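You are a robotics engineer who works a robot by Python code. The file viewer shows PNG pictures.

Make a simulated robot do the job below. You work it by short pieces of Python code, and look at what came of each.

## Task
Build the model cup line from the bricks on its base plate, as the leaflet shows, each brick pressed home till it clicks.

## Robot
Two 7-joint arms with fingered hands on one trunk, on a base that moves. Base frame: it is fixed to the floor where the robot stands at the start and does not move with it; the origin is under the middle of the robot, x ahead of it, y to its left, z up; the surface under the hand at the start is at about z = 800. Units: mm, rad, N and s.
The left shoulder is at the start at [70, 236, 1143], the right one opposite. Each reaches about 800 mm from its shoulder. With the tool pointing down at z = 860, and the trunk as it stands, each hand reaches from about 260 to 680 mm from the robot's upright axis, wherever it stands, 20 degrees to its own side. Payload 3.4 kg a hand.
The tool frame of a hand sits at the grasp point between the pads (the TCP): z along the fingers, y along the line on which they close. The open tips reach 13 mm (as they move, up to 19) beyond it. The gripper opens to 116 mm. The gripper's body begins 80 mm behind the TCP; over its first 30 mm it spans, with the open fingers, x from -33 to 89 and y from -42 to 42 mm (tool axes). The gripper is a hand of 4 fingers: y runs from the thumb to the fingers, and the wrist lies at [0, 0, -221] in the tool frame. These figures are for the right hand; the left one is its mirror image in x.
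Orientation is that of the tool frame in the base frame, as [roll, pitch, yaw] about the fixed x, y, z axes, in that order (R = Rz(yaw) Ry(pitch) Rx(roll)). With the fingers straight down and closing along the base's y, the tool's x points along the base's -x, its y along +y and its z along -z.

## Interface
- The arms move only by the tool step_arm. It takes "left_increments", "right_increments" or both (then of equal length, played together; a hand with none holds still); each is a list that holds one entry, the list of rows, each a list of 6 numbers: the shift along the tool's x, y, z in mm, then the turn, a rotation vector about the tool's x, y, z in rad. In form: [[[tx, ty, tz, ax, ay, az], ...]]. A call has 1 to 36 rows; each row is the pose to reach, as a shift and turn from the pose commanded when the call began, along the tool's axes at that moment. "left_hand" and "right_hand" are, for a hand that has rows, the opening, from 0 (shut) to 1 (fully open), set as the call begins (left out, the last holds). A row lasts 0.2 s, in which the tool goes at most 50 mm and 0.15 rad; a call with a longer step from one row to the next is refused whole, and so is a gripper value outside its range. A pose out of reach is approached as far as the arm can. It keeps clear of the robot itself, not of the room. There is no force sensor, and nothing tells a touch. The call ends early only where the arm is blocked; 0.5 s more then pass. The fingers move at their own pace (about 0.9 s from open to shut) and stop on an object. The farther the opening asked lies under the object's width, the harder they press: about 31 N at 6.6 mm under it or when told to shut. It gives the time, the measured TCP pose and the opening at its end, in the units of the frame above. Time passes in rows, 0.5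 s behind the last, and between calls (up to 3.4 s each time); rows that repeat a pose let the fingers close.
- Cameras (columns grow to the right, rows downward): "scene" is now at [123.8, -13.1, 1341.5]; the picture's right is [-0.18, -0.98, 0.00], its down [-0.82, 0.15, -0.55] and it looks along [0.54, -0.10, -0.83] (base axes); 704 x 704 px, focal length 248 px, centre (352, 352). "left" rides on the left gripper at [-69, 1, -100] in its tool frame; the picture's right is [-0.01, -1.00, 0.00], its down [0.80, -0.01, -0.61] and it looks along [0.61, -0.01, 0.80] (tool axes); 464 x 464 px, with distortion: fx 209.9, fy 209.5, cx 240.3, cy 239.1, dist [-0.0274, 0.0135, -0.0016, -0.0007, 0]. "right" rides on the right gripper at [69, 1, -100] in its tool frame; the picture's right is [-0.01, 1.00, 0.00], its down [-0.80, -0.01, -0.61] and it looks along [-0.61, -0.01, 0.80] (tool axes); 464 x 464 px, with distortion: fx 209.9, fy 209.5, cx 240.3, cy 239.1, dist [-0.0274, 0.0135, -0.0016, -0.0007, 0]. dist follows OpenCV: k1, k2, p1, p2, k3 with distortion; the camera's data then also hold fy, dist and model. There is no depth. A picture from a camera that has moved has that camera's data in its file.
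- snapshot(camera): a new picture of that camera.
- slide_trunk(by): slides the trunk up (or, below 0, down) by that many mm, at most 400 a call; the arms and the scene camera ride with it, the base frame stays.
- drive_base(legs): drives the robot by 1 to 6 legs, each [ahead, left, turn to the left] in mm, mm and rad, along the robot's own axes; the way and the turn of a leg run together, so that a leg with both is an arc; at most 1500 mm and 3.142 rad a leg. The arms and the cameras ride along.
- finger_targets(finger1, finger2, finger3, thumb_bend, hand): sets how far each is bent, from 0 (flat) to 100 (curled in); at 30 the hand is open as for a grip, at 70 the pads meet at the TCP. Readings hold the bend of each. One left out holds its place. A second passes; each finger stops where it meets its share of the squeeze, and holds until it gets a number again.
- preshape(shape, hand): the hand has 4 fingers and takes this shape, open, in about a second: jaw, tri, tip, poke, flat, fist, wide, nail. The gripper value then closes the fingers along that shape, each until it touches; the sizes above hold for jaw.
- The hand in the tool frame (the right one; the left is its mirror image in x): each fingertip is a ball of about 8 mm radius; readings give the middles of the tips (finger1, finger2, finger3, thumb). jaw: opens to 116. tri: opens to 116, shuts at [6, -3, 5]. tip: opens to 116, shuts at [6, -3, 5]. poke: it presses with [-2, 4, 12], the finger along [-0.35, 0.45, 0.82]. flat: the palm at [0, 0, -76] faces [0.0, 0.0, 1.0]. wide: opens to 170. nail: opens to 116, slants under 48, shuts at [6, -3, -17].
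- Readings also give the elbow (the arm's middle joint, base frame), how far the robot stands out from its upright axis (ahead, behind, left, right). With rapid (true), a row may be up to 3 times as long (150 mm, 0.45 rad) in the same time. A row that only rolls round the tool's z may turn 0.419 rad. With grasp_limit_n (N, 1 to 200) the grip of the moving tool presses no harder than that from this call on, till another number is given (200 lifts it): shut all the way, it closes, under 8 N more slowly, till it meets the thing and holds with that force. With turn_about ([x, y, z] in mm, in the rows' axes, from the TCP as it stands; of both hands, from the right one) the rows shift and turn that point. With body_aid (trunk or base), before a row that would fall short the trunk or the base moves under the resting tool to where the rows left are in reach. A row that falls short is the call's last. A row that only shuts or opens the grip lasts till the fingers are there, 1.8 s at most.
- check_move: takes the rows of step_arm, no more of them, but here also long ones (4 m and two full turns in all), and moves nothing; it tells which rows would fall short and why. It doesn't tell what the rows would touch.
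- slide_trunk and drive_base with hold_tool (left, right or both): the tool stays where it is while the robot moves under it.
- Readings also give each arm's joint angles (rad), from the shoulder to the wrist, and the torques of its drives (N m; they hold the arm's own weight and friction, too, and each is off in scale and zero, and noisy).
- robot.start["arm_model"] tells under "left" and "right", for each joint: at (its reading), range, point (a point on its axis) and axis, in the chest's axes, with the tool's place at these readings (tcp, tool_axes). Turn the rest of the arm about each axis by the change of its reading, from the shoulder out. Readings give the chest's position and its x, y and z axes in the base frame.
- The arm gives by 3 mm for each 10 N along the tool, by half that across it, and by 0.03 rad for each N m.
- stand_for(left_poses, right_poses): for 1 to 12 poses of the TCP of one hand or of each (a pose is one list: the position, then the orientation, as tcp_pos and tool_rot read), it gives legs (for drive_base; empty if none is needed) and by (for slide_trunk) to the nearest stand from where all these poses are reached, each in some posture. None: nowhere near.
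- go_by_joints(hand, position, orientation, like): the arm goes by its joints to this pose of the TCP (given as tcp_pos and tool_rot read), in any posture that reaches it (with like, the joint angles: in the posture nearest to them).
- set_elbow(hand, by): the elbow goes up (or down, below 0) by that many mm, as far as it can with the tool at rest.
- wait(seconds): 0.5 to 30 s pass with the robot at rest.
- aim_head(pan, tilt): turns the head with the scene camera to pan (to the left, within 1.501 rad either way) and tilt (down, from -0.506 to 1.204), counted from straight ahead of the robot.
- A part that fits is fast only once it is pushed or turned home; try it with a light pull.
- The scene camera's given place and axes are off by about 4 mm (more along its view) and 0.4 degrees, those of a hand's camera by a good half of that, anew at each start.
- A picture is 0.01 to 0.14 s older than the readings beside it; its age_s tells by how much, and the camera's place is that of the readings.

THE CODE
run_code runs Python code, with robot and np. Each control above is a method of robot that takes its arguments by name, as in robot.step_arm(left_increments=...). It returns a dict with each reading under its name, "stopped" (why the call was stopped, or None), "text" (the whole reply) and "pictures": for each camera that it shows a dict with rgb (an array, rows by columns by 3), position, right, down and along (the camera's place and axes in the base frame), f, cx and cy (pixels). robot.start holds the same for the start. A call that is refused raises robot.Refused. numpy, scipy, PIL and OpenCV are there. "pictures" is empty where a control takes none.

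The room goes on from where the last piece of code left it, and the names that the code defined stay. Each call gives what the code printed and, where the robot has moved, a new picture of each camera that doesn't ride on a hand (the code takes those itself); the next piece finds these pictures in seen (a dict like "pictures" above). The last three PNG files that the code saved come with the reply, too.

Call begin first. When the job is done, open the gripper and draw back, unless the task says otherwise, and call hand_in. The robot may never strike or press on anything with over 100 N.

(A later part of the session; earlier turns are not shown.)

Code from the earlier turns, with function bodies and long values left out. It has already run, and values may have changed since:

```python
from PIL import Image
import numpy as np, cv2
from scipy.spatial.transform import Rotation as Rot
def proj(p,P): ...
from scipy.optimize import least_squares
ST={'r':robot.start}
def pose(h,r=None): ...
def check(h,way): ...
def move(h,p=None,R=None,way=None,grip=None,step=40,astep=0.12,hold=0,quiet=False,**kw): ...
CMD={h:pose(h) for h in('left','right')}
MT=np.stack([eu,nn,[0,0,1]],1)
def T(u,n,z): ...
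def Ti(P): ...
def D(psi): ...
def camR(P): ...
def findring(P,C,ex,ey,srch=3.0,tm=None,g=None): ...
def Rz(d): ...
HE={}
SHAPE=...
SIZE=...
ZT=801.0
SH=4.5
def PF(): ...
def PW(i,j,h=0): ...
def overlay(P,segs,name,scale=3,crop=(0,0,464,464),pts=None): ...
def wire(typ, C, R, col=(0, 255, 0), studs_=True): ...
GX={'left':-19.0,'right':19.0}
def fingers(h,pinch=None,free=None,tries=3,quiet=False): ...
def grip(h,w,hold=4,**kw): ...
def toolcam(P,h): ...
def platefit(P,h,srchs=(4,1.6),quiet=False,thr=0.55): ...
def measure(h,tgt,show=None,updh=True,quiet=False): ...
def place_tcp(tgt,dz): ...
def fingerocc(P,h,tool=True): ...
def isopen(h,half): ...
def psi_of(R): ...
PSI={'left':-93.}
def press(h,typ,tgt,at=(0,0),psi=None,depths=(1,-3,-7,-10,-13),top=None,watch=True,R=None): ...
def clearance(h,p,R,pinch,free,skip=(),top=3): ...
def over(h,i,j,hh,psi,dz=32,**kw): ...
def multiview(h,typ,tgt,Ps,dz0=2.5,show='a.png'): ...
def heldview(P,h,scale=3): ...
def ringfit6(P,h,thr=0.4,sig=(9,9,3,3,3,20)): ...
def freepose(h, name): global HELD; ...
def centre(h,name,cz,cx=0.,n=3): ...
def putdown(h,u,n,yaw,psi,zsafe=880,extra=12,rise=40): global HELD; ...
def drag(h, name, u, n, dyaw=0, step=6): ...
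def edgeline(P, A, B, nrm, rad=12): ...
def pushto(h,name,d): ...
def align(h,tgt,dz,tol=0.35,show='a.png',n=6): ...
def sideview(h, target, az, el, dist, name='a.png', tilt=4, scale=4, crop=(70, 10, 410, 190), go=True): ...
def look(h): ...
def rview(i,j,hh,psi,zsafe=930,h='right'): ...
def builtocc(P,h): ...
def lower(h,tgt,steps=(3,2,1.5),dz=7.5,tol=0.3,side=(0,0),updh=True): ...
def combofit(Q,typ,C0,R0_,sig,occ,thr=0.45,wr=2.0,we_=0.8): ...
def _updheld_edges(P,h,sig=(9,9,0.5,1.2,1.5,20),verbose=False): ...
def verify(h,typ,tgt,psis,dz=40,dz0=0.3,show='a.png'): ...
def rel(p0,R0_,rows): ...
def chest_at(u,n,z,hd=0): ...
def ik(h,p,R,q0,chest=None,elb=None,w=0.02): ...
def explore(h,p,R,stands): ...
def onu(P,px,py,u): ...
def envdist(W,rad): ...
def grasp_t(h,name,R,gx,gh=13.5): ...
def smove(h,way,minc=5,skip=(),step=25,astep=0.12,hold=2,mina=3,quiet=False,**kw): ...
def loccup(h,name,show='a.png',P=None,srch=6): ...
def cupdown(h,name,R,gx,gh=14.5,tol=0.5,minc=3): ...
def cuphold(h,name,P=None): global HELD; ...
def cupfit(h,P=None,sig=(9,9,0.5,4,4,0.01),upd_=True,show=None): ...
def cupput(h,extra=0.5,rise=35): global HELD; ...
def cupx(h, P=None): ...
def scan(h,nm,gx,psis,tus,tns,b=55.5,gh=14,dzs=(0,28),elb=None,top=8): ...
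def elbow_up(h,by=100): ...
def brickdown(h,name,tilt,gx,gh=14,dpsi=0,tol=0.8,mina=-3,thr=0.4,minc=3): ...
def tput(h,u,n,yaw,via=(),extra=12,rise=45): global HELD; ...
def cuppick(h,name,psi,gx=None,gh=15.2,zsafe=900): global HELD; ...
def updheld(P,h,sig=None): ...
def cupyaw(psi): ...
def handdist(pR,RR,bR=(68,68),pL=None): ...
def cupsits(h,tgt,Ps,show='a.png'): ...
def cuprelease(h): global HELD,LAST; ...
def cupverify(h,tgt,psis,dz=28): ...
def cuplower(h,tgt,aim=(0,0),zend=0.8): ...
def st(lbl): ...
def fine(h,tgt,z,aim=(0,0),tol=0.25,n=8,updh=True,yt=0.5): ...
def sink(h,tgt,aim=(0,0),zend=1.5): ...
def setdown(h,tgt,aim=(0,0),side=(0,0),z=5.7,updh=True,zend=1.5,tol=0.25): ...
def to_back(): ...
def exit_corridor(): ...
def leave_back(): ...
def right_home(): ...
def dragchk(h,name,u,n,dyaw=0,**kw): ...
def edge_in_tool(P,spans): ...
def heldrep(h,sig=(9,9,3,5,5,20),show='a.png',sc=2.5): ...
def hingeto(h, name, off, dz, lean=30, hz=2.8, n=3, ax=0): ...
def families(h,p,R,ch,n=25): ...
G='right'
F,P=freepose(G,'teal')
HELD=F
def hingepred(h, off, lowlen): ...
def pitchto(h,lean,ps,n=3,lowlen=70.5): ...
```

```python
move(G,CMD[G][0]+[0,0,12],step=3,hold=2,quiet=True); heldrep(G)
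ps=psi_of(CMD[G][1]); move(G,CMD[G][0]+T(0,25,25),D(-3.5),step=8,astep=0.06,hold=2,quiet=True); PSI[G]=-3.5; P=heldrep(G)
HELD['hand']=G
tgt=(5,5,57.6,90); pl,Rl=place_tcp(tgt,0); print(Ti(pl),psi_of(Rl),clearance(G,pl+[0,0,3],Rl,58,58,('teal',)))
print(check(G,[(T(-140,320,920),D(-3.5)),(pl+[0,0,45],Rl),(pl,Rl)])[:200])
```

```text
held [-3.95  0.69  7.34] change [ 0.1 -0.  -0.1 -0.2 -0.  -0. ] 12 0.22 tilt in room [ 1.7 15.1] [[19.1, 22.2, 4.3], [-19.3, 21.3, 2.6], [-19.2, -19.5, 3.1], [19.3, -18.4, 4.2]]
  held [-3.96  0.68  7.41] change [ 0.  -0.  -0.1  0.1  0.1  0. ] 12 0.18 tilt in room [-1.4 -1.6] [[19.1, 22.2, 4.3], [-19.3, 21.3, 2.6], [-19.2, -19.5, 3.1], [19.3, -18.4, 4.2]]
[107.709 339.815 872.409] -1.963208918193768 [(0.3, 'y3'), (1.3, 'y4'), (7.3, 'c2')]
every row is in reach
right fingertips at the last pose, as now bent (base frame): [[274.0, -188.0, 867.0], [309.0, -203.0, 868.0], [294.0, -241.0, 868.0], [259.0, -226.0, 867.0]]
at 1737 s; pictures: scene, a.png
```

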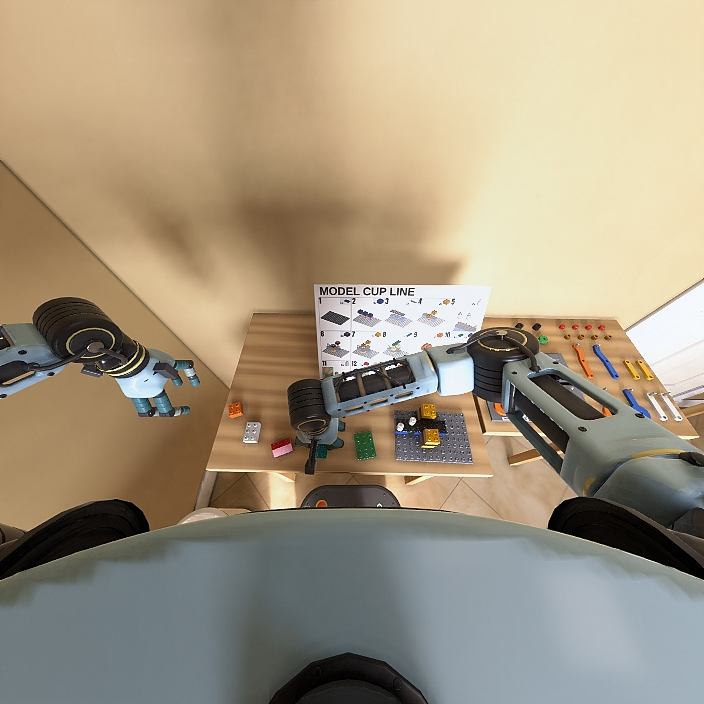

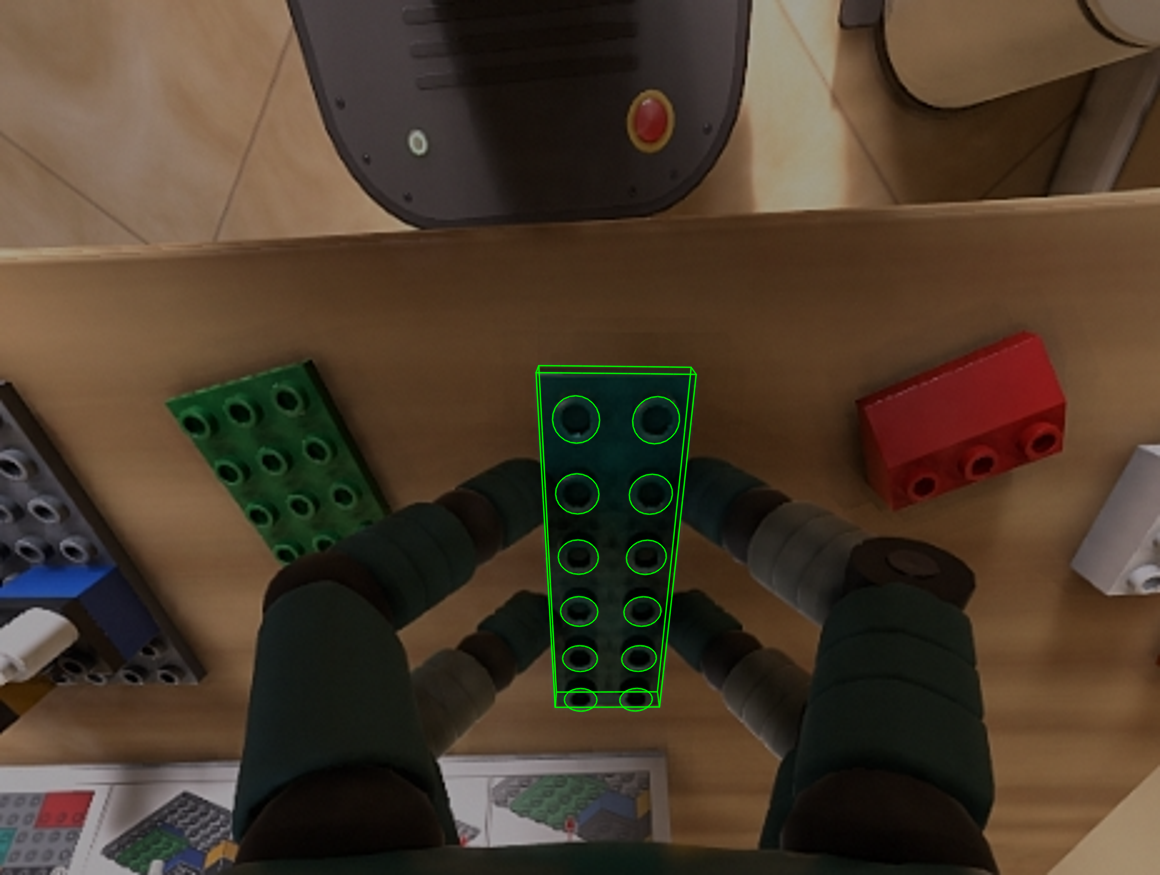

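```python
smove(G,[(T(-140,320,920),D(-3.5)),(pl+[0,0,45],Rl)],step=20,hold=3)
e,rv,P=measure(G,tgt,'b.png')
e,rv=align(G,tgt,14,tol=0.5,n=4); e,rv=align(G,tgt,8,tol=0.35,n=5)
```

```text
right at [108.4 339.2 916.8] hand path (35.0, 'y3') arm path (203.8, 'leaflet') arm now (227.0, 'leaflet') elbow [ 381.  242. 1231.]
  held [-4.26  0.43  8.3 ] [ 0.3 -0.2 -0.9 -0.1 -0.4  0.2] 12 0.32
  plate [123.1 327.5 808.3] -2.97 studs 50 / 50 rms 0.14
  brick-target [ 0.37 -0.68 42.64] rot [ 2.  -1.3  0.1] lag z -0.6
  plate [123.1 327.5 808.3] -2.97 studs 49 / 49 rms 0.13
  brick-target [ 0.33 -0.71 42.63] rot [ 2.1 -1.3  0.1] lag z -0.6
  held [-4.26  0.11  8.3 ] [ 0.  -0.3 -0.   0.7  0.3  0.2] 12 0.33
  brick-target [ 0.28 -0.69 19.52] rot [0.2 0.4 0.3] lag z -1.0
  brick-target [ 0.07  0.19 15.25] rot [ 0.1  0.5 -0.2] lag z -0.7
  brick-target [ 0.18  0.11 13.94] rot [ 0.1  0.4 -0.2] lag z -1.2
  plate [122.3 328.1 808. ] -3.04 studs 45 / 45 rms 0.17
  brick-target [ 0.17  0.11 13.94] rot [ 0.1  0.4 -0.2] lag z -1.2
  held [-2.94  0.09  6.72] [-1.3 -0.   1.6 -0.   0.9  0. ] 12 0.36
  brick-target [-0.05 -1.2  11.05] rot [-0.9 -0.2  0.3] lag z -1.4
  held [-2.5 -0.2  6.2] [-0.4 -0.3  0.5  0.3  0.5  0.1] 12 0.46
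  brick-target [ 0.09 -0.56  9.14] rot [-0.7  0.4 -0.1] lag z 0.4
  brick-target [-0.06 -0.71  8.22] rot [-0.3  0.2  0.4] lag z -1.3
  brick-target [0.2  0.06 8.27] rot [-0.2  0.2 -0.1] lag z -1.0
at 1749 s; pictures: scene, b.png, a.png
```

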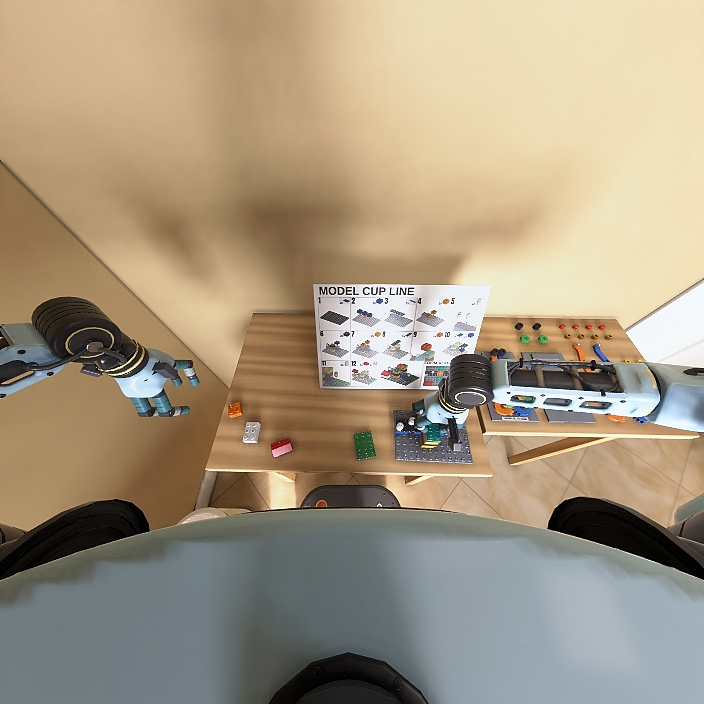

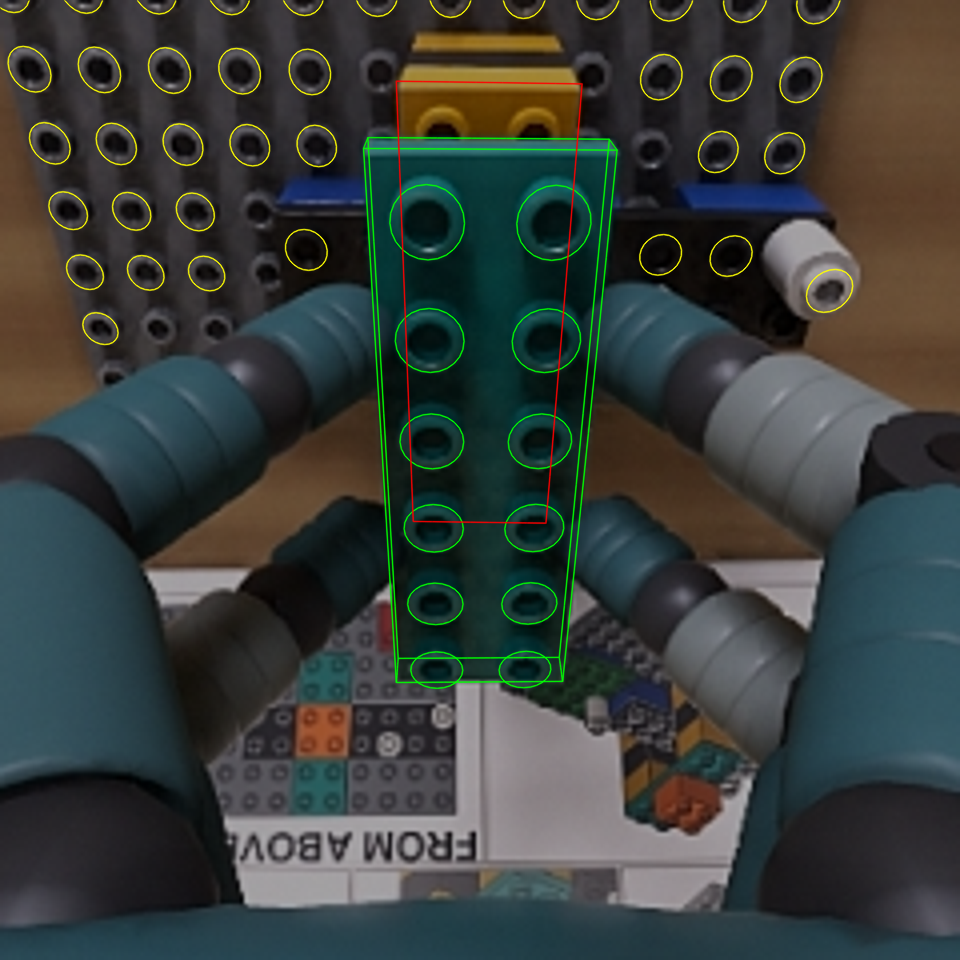

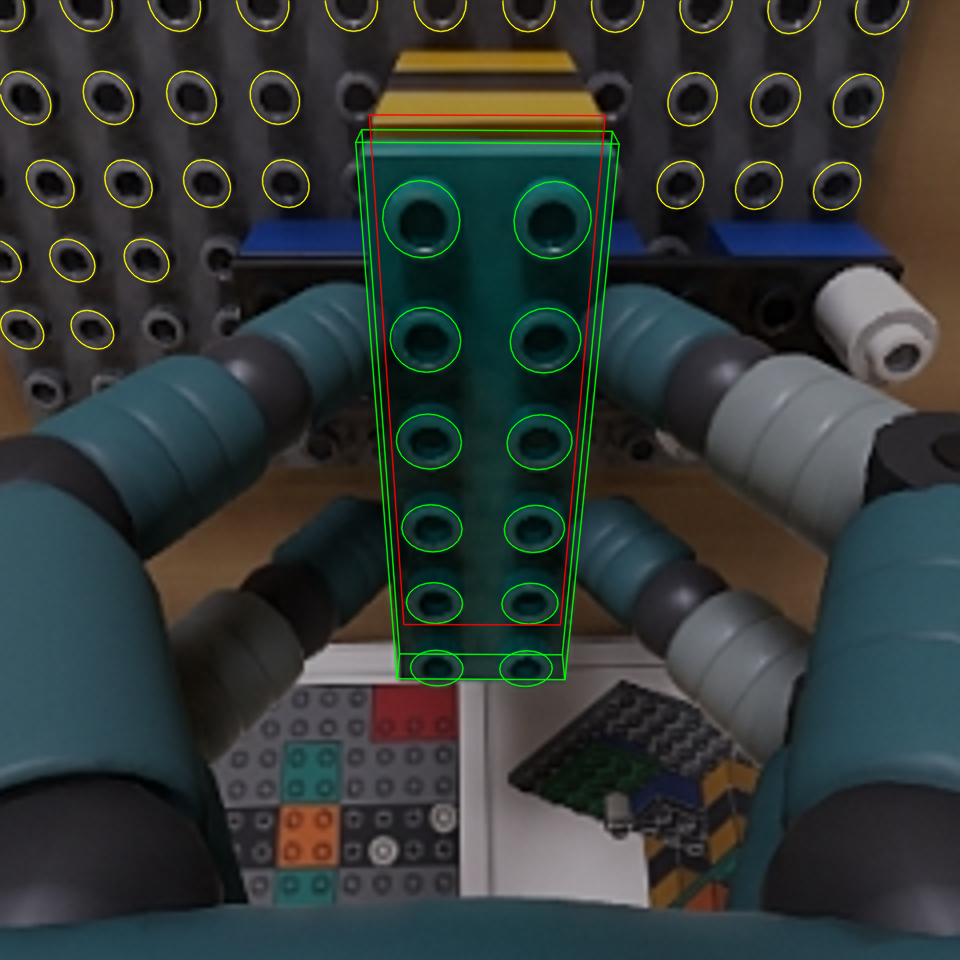

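```python
def ringonly(P,h,thr=0.4,sig=(9,9,3,3,3,20),upd_=True):
    Q=toolcam(P,h); typ=HELD['typ']; S=SHAPE[typ]+[0,0,SIZE[typ][2]+SH]; C0,R0_=HELD['c'],HELD['R']; occ=fingerocc(P,h)
    x=np.zeros(6); po=lambda x:(C0+R0_@x[:3],R0_@Rot.from_rotvec(np.radians(x[3:])).as_matrix())
    for rad in (3,1.5):
        C,R=po(x); X=C+S@R.T; v=occ(X); a=[findring(Q,X[k],R[:,0],R[:,1],rad) if v[k] else None for k in range(len(S))]
        ks=[k for k in range(len(S)) if a[k] is not None and a[k][1]>thr]; uv=np.array([a[k][0] for k in ks]).reshape(-1,2)
        s=least_squares(lambda x:np.r_[3*(proj(Q,po(x)[0]+S[ks]@po(x)[1].T)-uv).ravel(),x/np.array(sig)*0.8],x,loss='soft_l1',f_scale=0.6); x=s.x
    if upd_: HELD['c'],HELD['R']=po(x)
    return po(x)[0].round(2),x.round(2),len(ks),round(float(np.sqrt(np.mean(s.fun[:-6]**2))/3),2)
P=look(G); print(ringonly(P,G)); print(ringonly(P,G))
_upd2=updheld
def updheld(P,h,sig=None):
    if HELD['typ'] in('62','34'):
        o=ringonly(P,h,sig=(9,9,0.5,0.7,0.7,20))
        if np.abs(o[1][:3]).max()>0.3 or o[3]>0.3: print('  held',o)
    else: _upd2(P,h,sig)
e,rv,P=measure(G,tgt,'a.png')
```

```text
(array([-3.17, -0.22,  7.  ]), array([ 0.71, -0.06, -0.88, -0.29, -0.63, -0.02]), 12, 0.08)
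(array([-3.19, -0.22,  7.03]), array([ 0.02, -0.  , -0.03, -0.01, -0.02, -0.  ]), 12, 0.08)
  plate [122.5 327.7 808. ] -3.08 studs 45 / 45 rms 0.16
  brick-target [0.25 0.8  7.34] rot [ 0.5 -0.1 -0.1] lag z -1.0
at 1749 s; pictures: a.png
```

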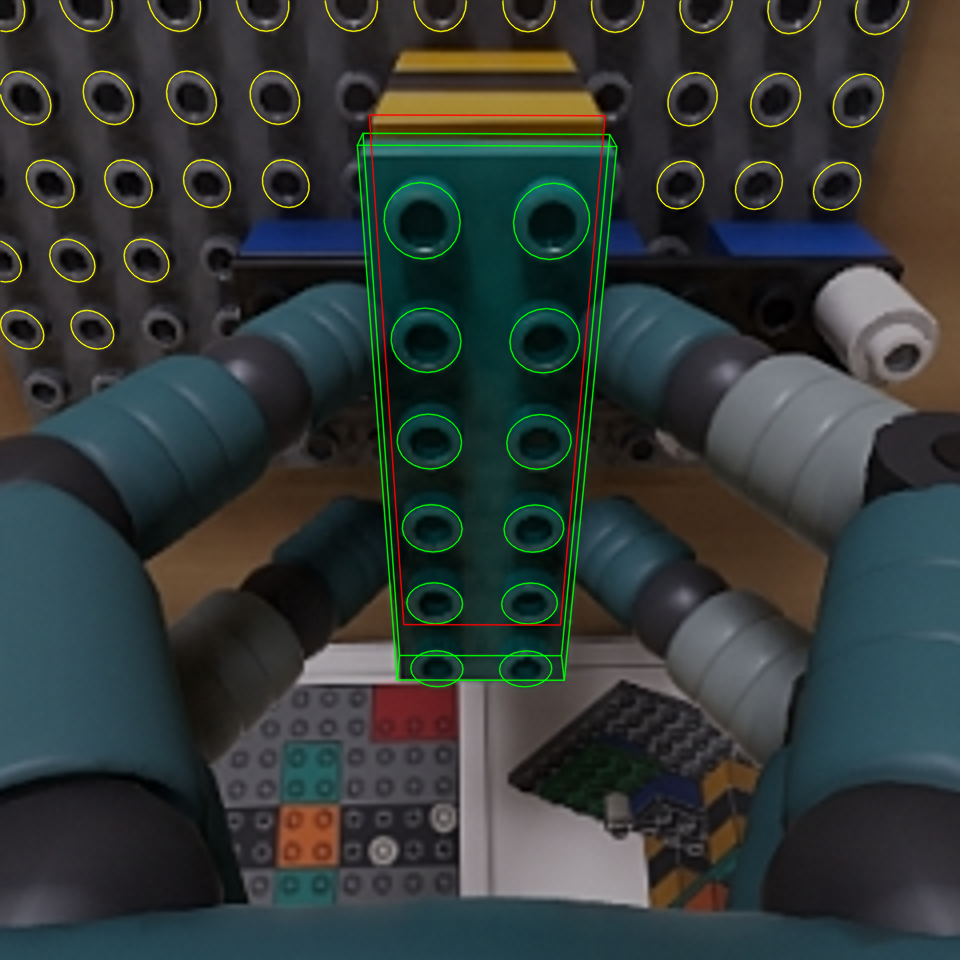

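```python
Q,info=platefit(P,G); crop=(195,135,275,195)
a=overlay(Q,[],None,12,crop)
t,Rc=HE[G]; Rt=camR(Q)@Rc.T; pt=Q['position']-Rt@t
b=overlay(Q,wire('62',pt+Rt@HELD['c'],Rt@HELD['R'])+wire('22',PW(5,3,38.4),PF()[1],(255,0,0),False),None,12,crop)
print(proj(Q,PW(5,2,57.6)))
Image.fromarray(np.hstack([np.clip(a*1.5,0,255).astype(np.uint8),b])).save('a.png')
```

```text
plate [122.5 327.7 808. ] -3.08 studs 45 / 45 rms 0.16
[[243.311 140.122]]
at 1749 s; pictures: a.png
```

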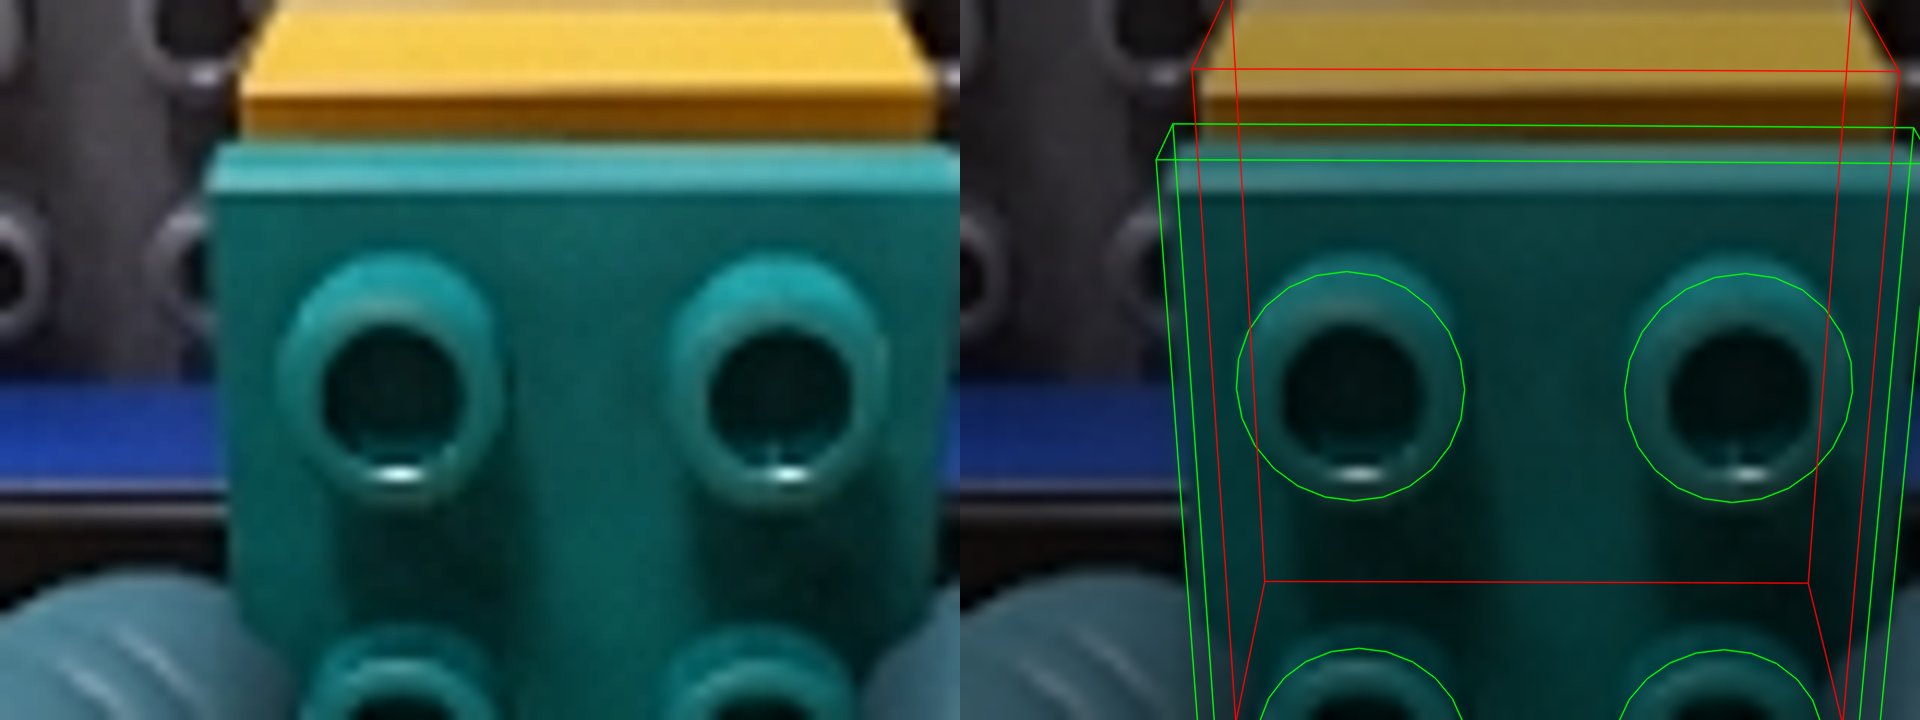

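```python
def endcheck(P,e):
    Q,info=platefit(P,G,quiet=True); c0,Rp=PF(); out=[]
    for hh in (57.6,57.6+e[2]+6.4):
        s=np.arange(-0.8,3.0,0.05); Gs=0
        for di in np.linspace(-0.6,0.6,9):
            uv=proj(Q,np.array([PW(5+di,2+q/16,hh) for q in s])).astype(np.float32); Gs=Gs+cv2.remap(P['rgb'].astype(np.float32).sum(2),uv[None,:,0],uv[None,:,1],cv2.INTER_CUBIC)[0]
        g=Gs[:-6]-Gs[6:]; out.append(s[3:-3][g.argmax()])
    print('   top edges along j: tower',round(out[0],2),'plate',round(out[1],2),'-> offset',round(out[1]-out[0],2),' fit says',round(e[1],2))
endcheck(P,e)
e,P=fine(G,tgt,6.0,aim=(0,-0.15),yt=0.25,tol=0.22); endcheck(P,e)
```

```text
top edges along j: tower 1.05 plate 1.85 -> offset 0.8  fit says 0.8
  brick-target [0.25 0.8  7.33] rot [ 0.5 -0.1 -0.1] lag z -1.0
  brick-target [ 0.4  -0.32  6.1 ] rot [ 0.5 -0.2 -0.1] lag z -2.0
  held (array([-3.61, -0.46,  7.1 ]), array([ 0.39, -0.18, -0.03,  0.17,  0.05,  0.87]), 12, 0.09)
  brick-target [0.63 0.11 6.12] rot [ 0.5 -0.   0.8] lag z -1.9
  brick-target [0.27 0.04 5.72] rot [ 0.4 -0.   0.3] lag z -2.3
  brick-target [0.17 0.01 6.08] rot [ 0.6  0.3 -0. ] lag z -1.8
   top edges along j: tower 1.05 plate 0.85 -> offset -0.2  fit says 0.01
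at 1753 s; pictures: scene, a.png
```

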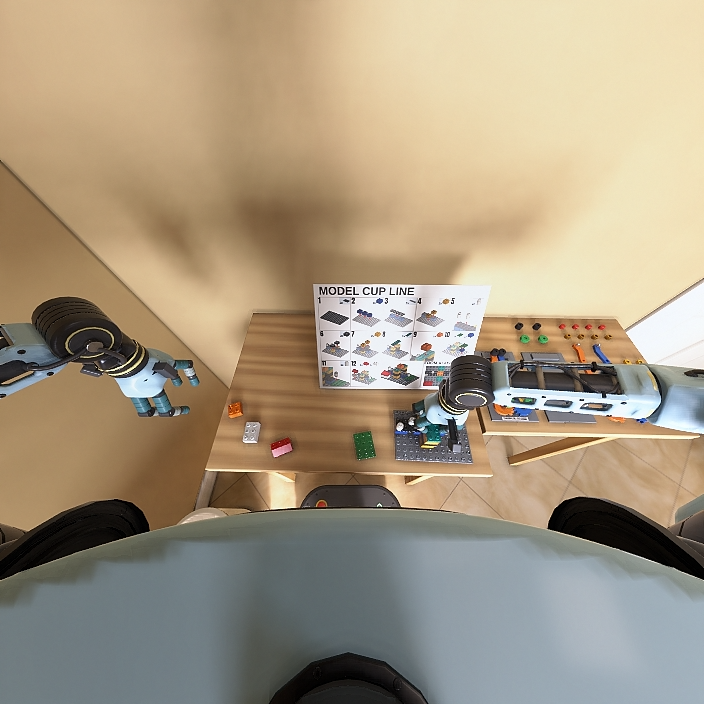

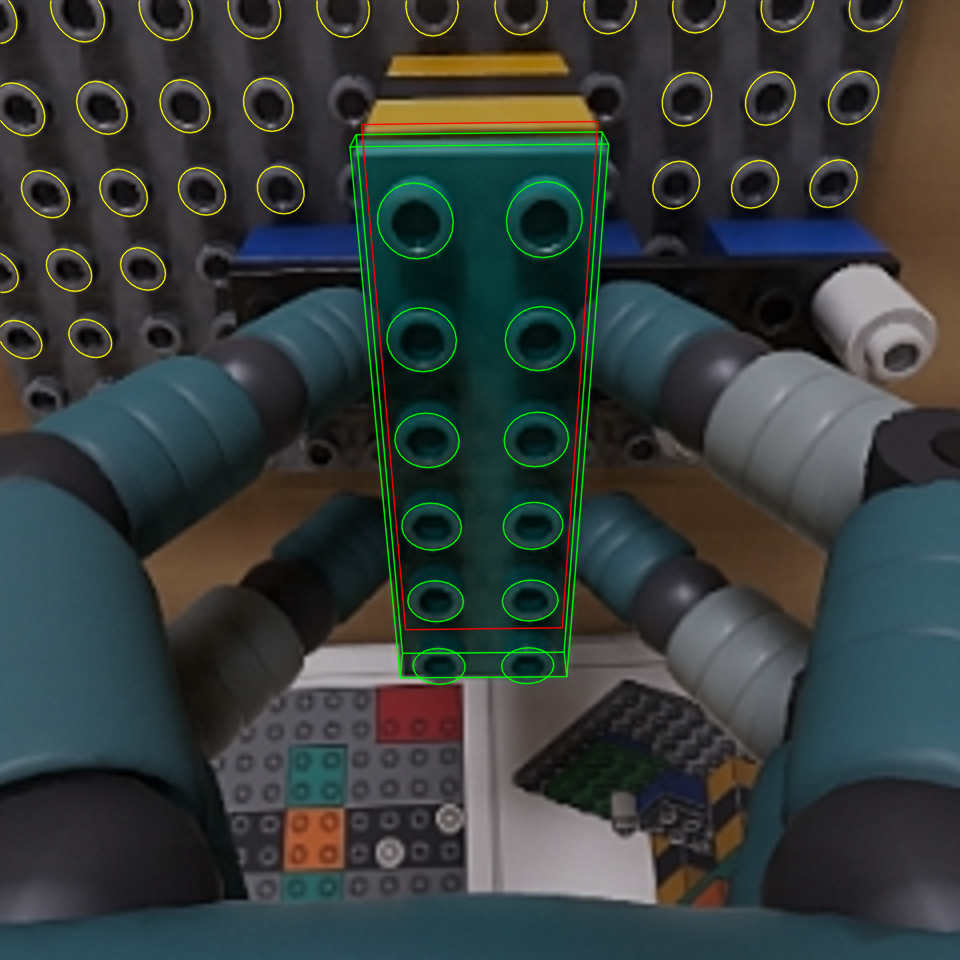

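```python
import inspect
e,rv,P=measure(G,tgt,'b.png',updh=False)
print(e,rv)
e=sink(G,tgt,aim=(0,0),zend=2.0)
print(e, ST['r']['right_joint torques'])
```

```text
  plate [122.7 328.  807.5] -3.07 studs 45 / 45 rms 0.19
  brick-target [0.17 0.02 6.08] rot [ 0.6  0.3 -0. ] lag z -1.8
[0.171 0.017 6.076] [ 0.603  0.324 -0.046]
  brick-target [0.17 0.01 6.08] rot [ 0.6  0.3 -0. ] lag z -1.8
  brick-target [-0.19  0.    4.79] rot [ 0.6  0.3 -0. ] lag z -1.2
  brick-target [-0.4   0.74  4.19] rot [ 0.5  0.3 -0. ] lag z 0.8
  brick-target [-0.34  0.6   4.2 ] rot [ 0.7  0.3 -0. ] lag z 1.8
  brick-target [0.17 0.29 3.28] rot [ 0.7  0.3 -0. ] lag z -0.7
  brick-target [0.08 0.36 2.78] rot [ 0.6  0.2 -0.1] lag z -0.1
  brick-target [0.16 0.29 2.74] rot [ 0.7  0.3 -0. ] lag z 1.9
  brick-target [-0.04  0.33  2.  ] rot [ 0.7  0.2 -0. ] lag z 2.5
[-0.041  0.332  2.   ] [3.72, 0.62, 1.54, 1.49, 0.32, 0.45, 0.01]
at 1760 s; pictures: scene, b.png, a.png
```

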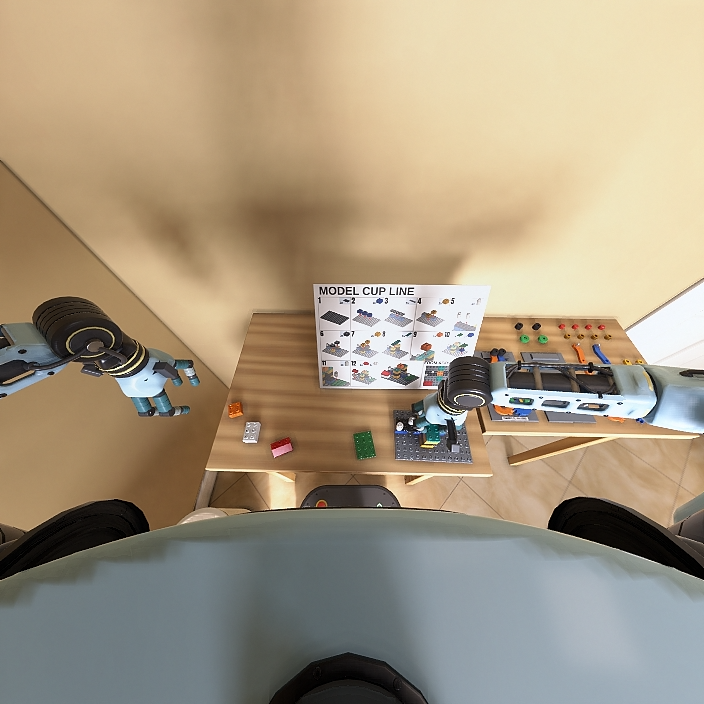

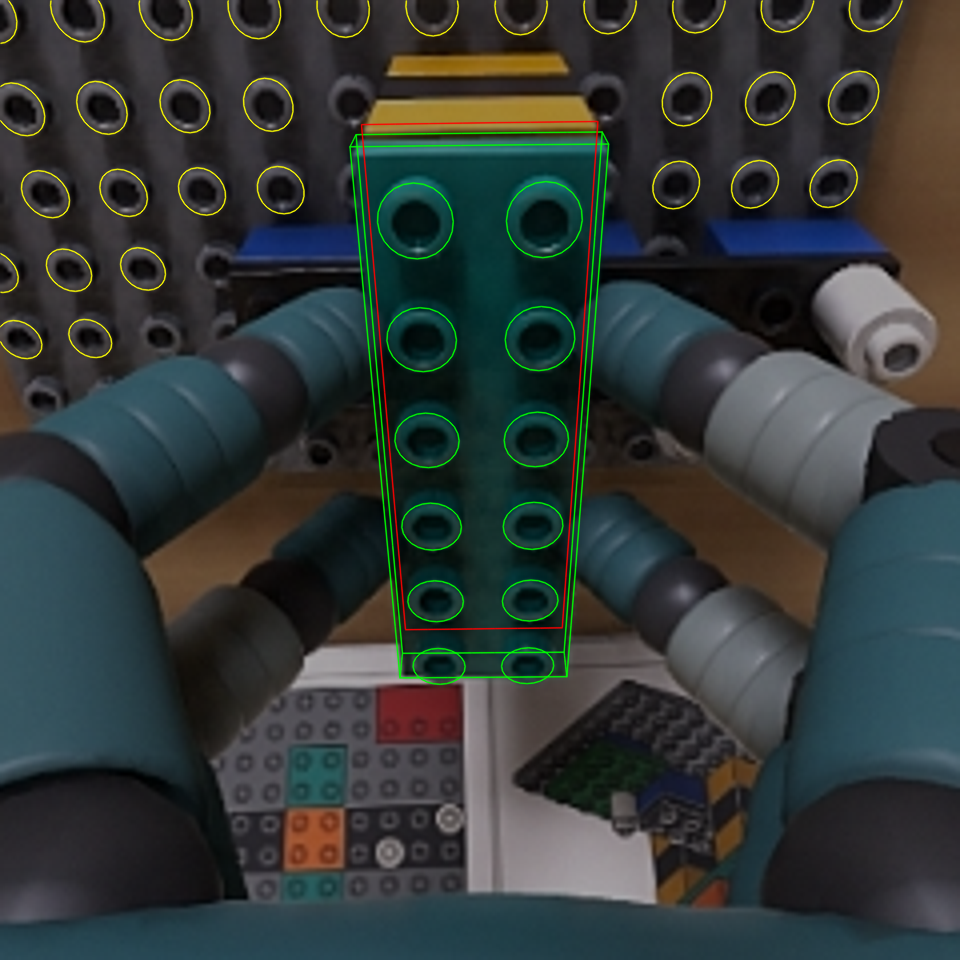

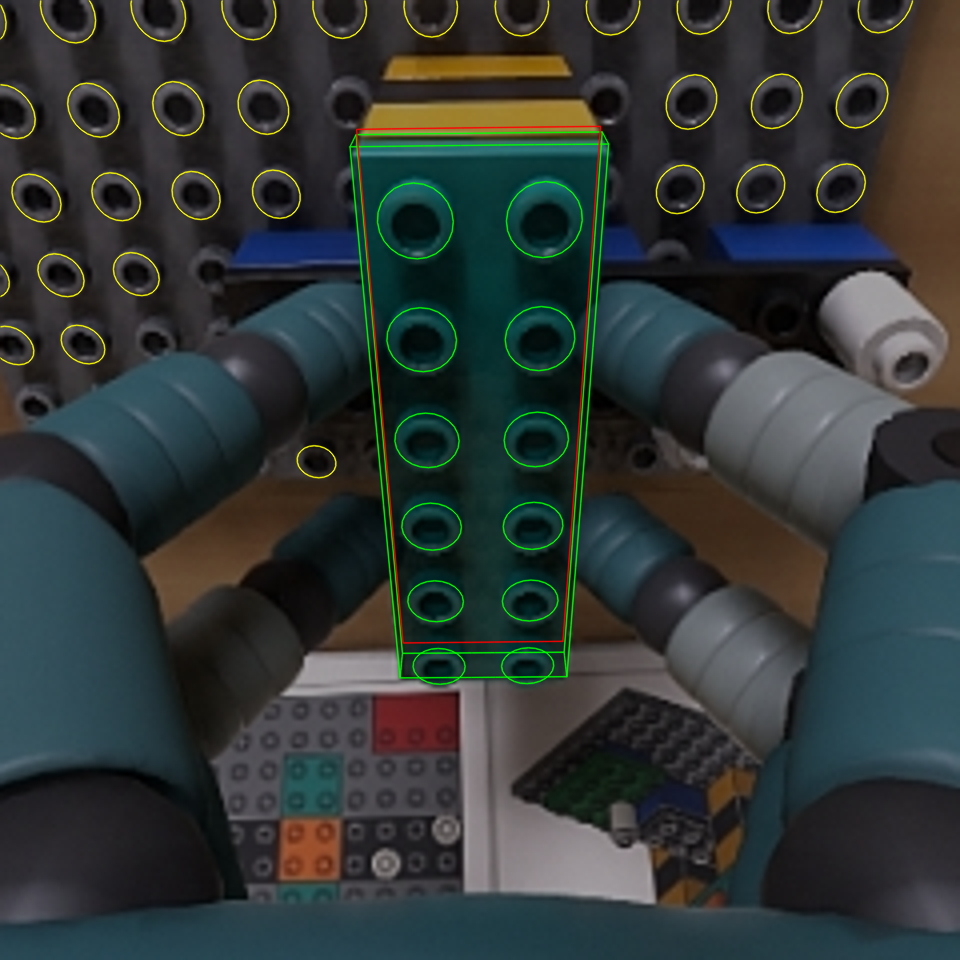

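```python
r=grip(G,46,hold=5); print(isopen(G,16), r['right_bend'])
P=look(G); 
from PIL import Image
Image.fromarray(P['rgb']).resize((928,928),Image.BICUBIC).save('a.png')
```

```text
grip 46 -> 45.4 [[18.5, 31.0, 5.1], [-18.9, 31.2, 4.2], [-18.5, -31.2, 5.3], [18.3, -31.1, 5.4]] z 870.2
True [54.0, 54.0, 54.0, 54.0]
at 1762 s; pictures: scene, a.png
```

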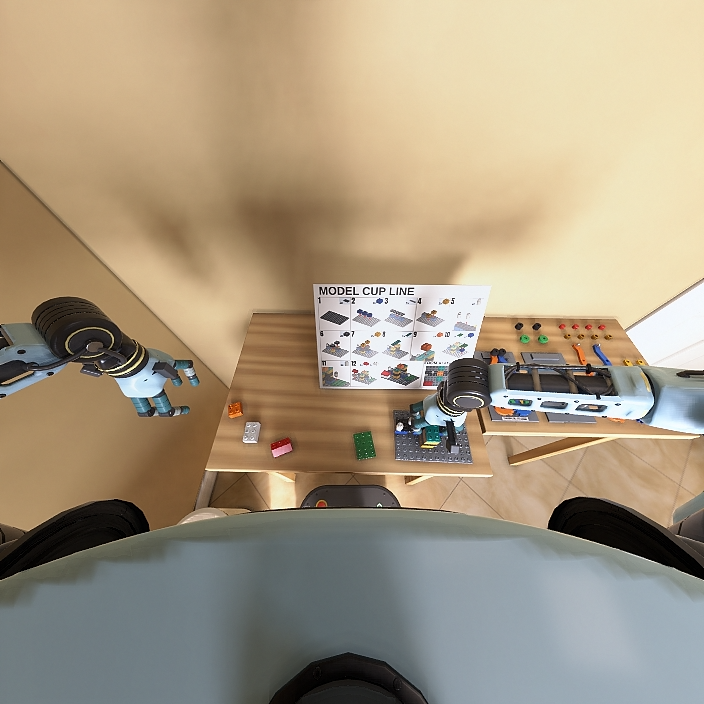

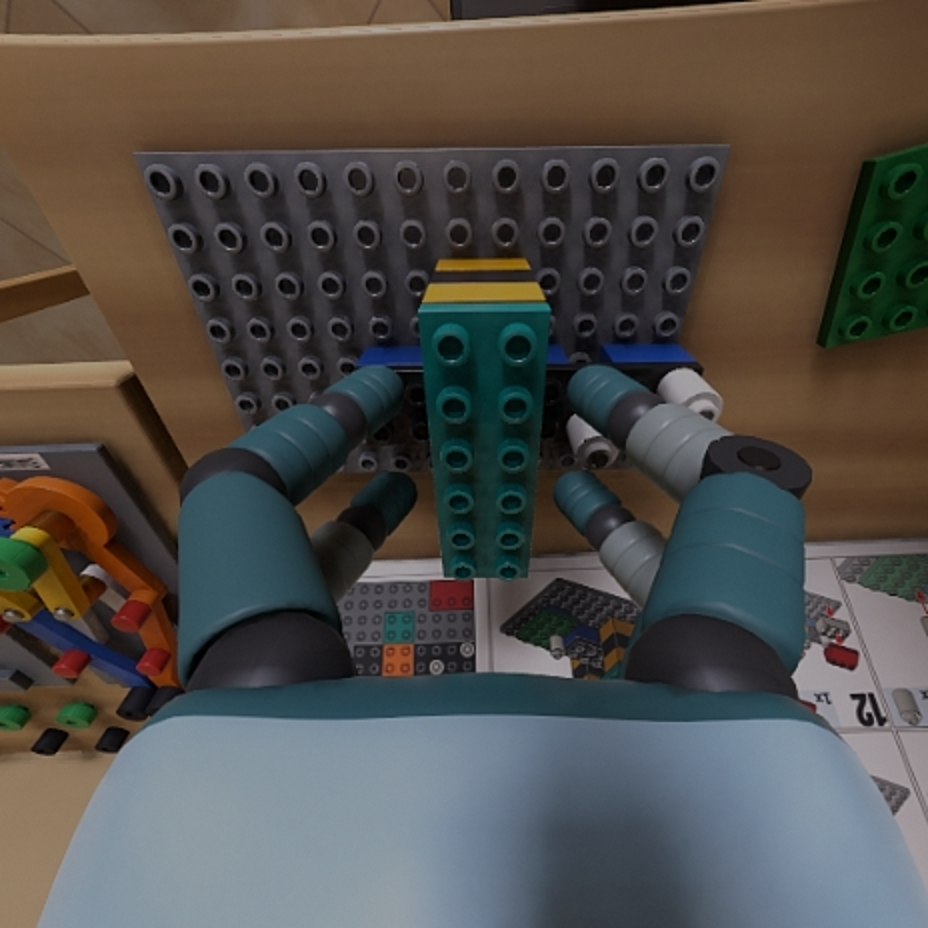

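```python
LAST=HELD; HELD={}
move(G,CMD[G][0]+[0,0,36],step=8,hold=3,quiet=True)
print(GX)
Ps=[look(G)]
over(G,5,5,64,60,dz=40,hold=3); Ps.append(look(G))
print(multiview(G,'62',tgt,Ps,2.5,'a.png'))
```

```text
{'left': -19.0, 'right': 19.0}
  views 2 edges [0.12 0.03 3.46] rot [ 1.8  0.4 -0.2] rms 0.48 | rings [ 0.29 -0.12  3.36] [3.1, 3.1, 3.2, 3.2, 3.2, 3.3, 3.5, 3.4, 3.8, 3.6, 3.7]
(array([0.121, 0.031, 3.456]), array([ 1.792,  0.413, -0.158]))
at 1766 s; pictures: scene, a.png
```

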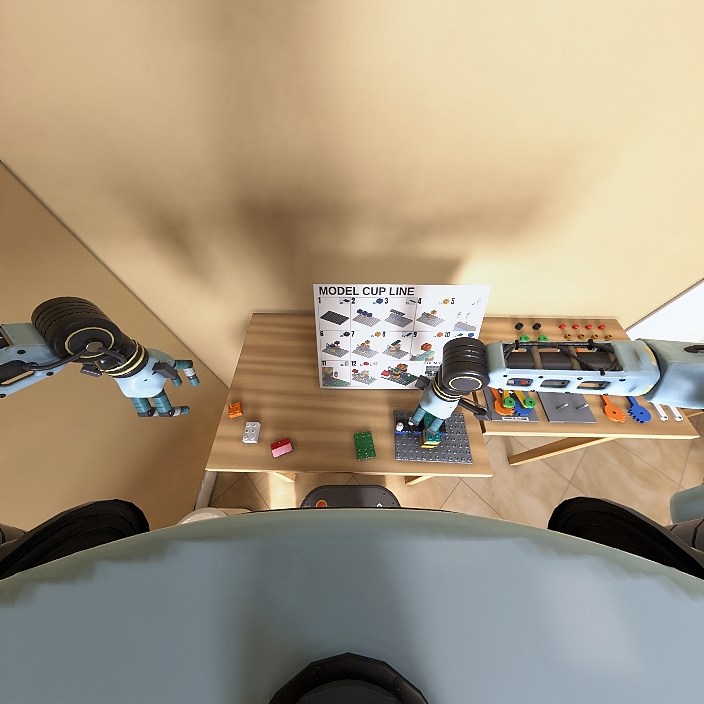

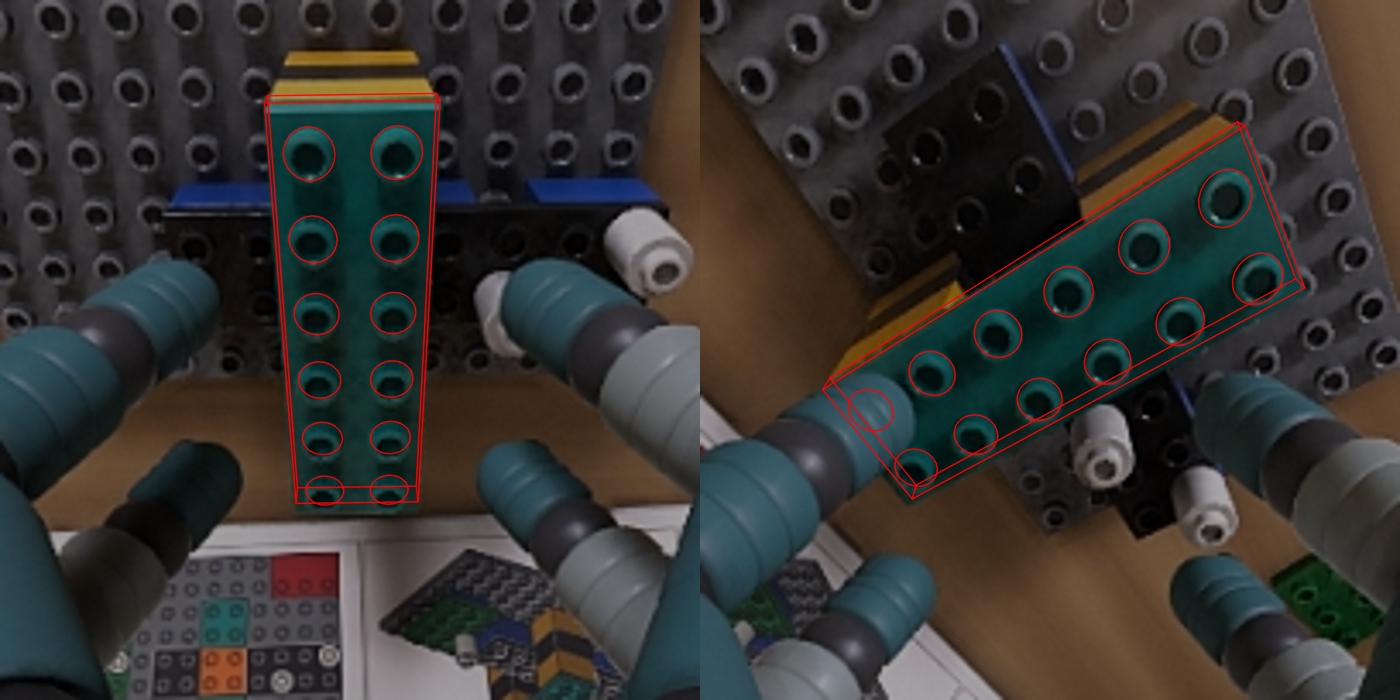

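```python
over(G,5,3,64,90,dz=40,hold=3); print(Ti(pose(G)[0]),Ti(CMD[G][0]),ST['r']['right_joints'] if 'right_joints' in ST['r'] else ST['r'].keys())
press(G,'62',tgt,at=(0,-2),psi=90,watch=False)
press(G,'62',tgt,at=(0,2),psi=90,watch=False)
grip(G,50)
print(verify(G,'62',tgt,(90,45,0)))
```

```text
[ 85.374 315.173 910.1  ] [ 85.764 314.667 911.4  ] dict_keys(['stopped', 'text', 'time', 'left_tcp_pos', 'left_tool_rot', 'left_gripper_width', 'left_shape', 'left_bend', 'left_fingertips', 'left_joint angles', 'left_joint torques', 'left_elbow', 'right_tcp_pos', 'right_tool_rot', 'right_gripper_width', 'right_shape', 'right_bend', 'right_fingertips', 'right_joint angles', 'right_joint torques', 'right_elbow', "right joints allow a turn about the tool's z of", 'trunk travel left (down, up)', 'robot x, y, heading', 'stands out', 'chest position', 'chest axes', 'head pan, tilt', 'pictures'])
 press 1 z-z0 3.4 [6.21, 0.53, 3.06, 1.03] [-0.3  0.6]
 press -3 z-z0 0.3 [5.24, 0.75, 1.94, 0.05] [-1.3 -0.2]
 press -7 z-z0 -1.5 [3.66, 0.15, 0.88, -0.58] [0.6 0.4]
 press -10 z-z0 -1.3 [2.17, -0.07, -0.29, -1.25] [-0.4 -0.6]
 press -13 z-z0 -2.0 [1.0, -0.37, -1.27, -1.72] [ 0.8 -0. ]
 press 1 z-z0 1.8 [7.14, 0.1, 3.76, 0.91] [-1.4 -0.4]
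 press -3 z-z0 -0.3 [5.39, 0.17, 2.28, 0.43] [-1.5  0.5]
 press -7 z-z0 -1.6 [4.13, 0.87, 1.1, 0.32] [-1.5  0. ]
 press -10 z-z0 -2.6 [2.56, 0.13, -0.52, -0.62] [-1.2 -0.6]
 press -13 z-z0 -2.9 [1.47, -0.28, -1.45, -1.1] [-1.3 -0.9]
grip 50 -> 49.5 [[19.1, 33.0, 4.5], [-19.8, 32.3, 4.4], [-19.2, -33.0, 4.9], [19.1, -32.7, 4.8]] z 902.6
  views 3 edges [-0.64  0.14  0.08] rot [0.8 7.7 0.2] rms 0.38 | rings [-0.34  0.1   0.02] [0.3, 0.1, 0.1, -0.3, 0.2, -0.4, 0.2, -0.4, 0.2, -0.4, 0.5, 0.1]
(array([-0.636,  0.141,  0.079]), array([0.768, 7.723, 0.209]))
at 1795 s; pictures: scene
```

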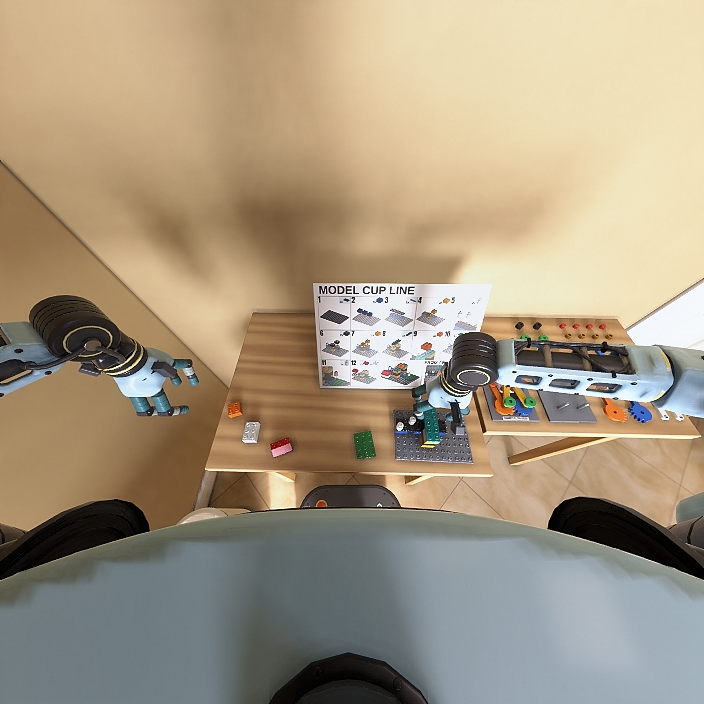

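View /tmp/a.png

```text
The path /tmp/a.png does not exist. Please provide a valid path.
```

```python
import os; print(os.getcwd())
Image.open('a.png').save('c.png')
```

```text
/workdir/runs/start0
at 1795 s; pictures: none, as the robot has not moved
```

```python
im=Image.open('a.png'); print(im.size); im.resize((1500,500),Image.LANCZOS).save('b.png')
```

```text
(2100, 700)
at 1795 s; pictures: b.png
```

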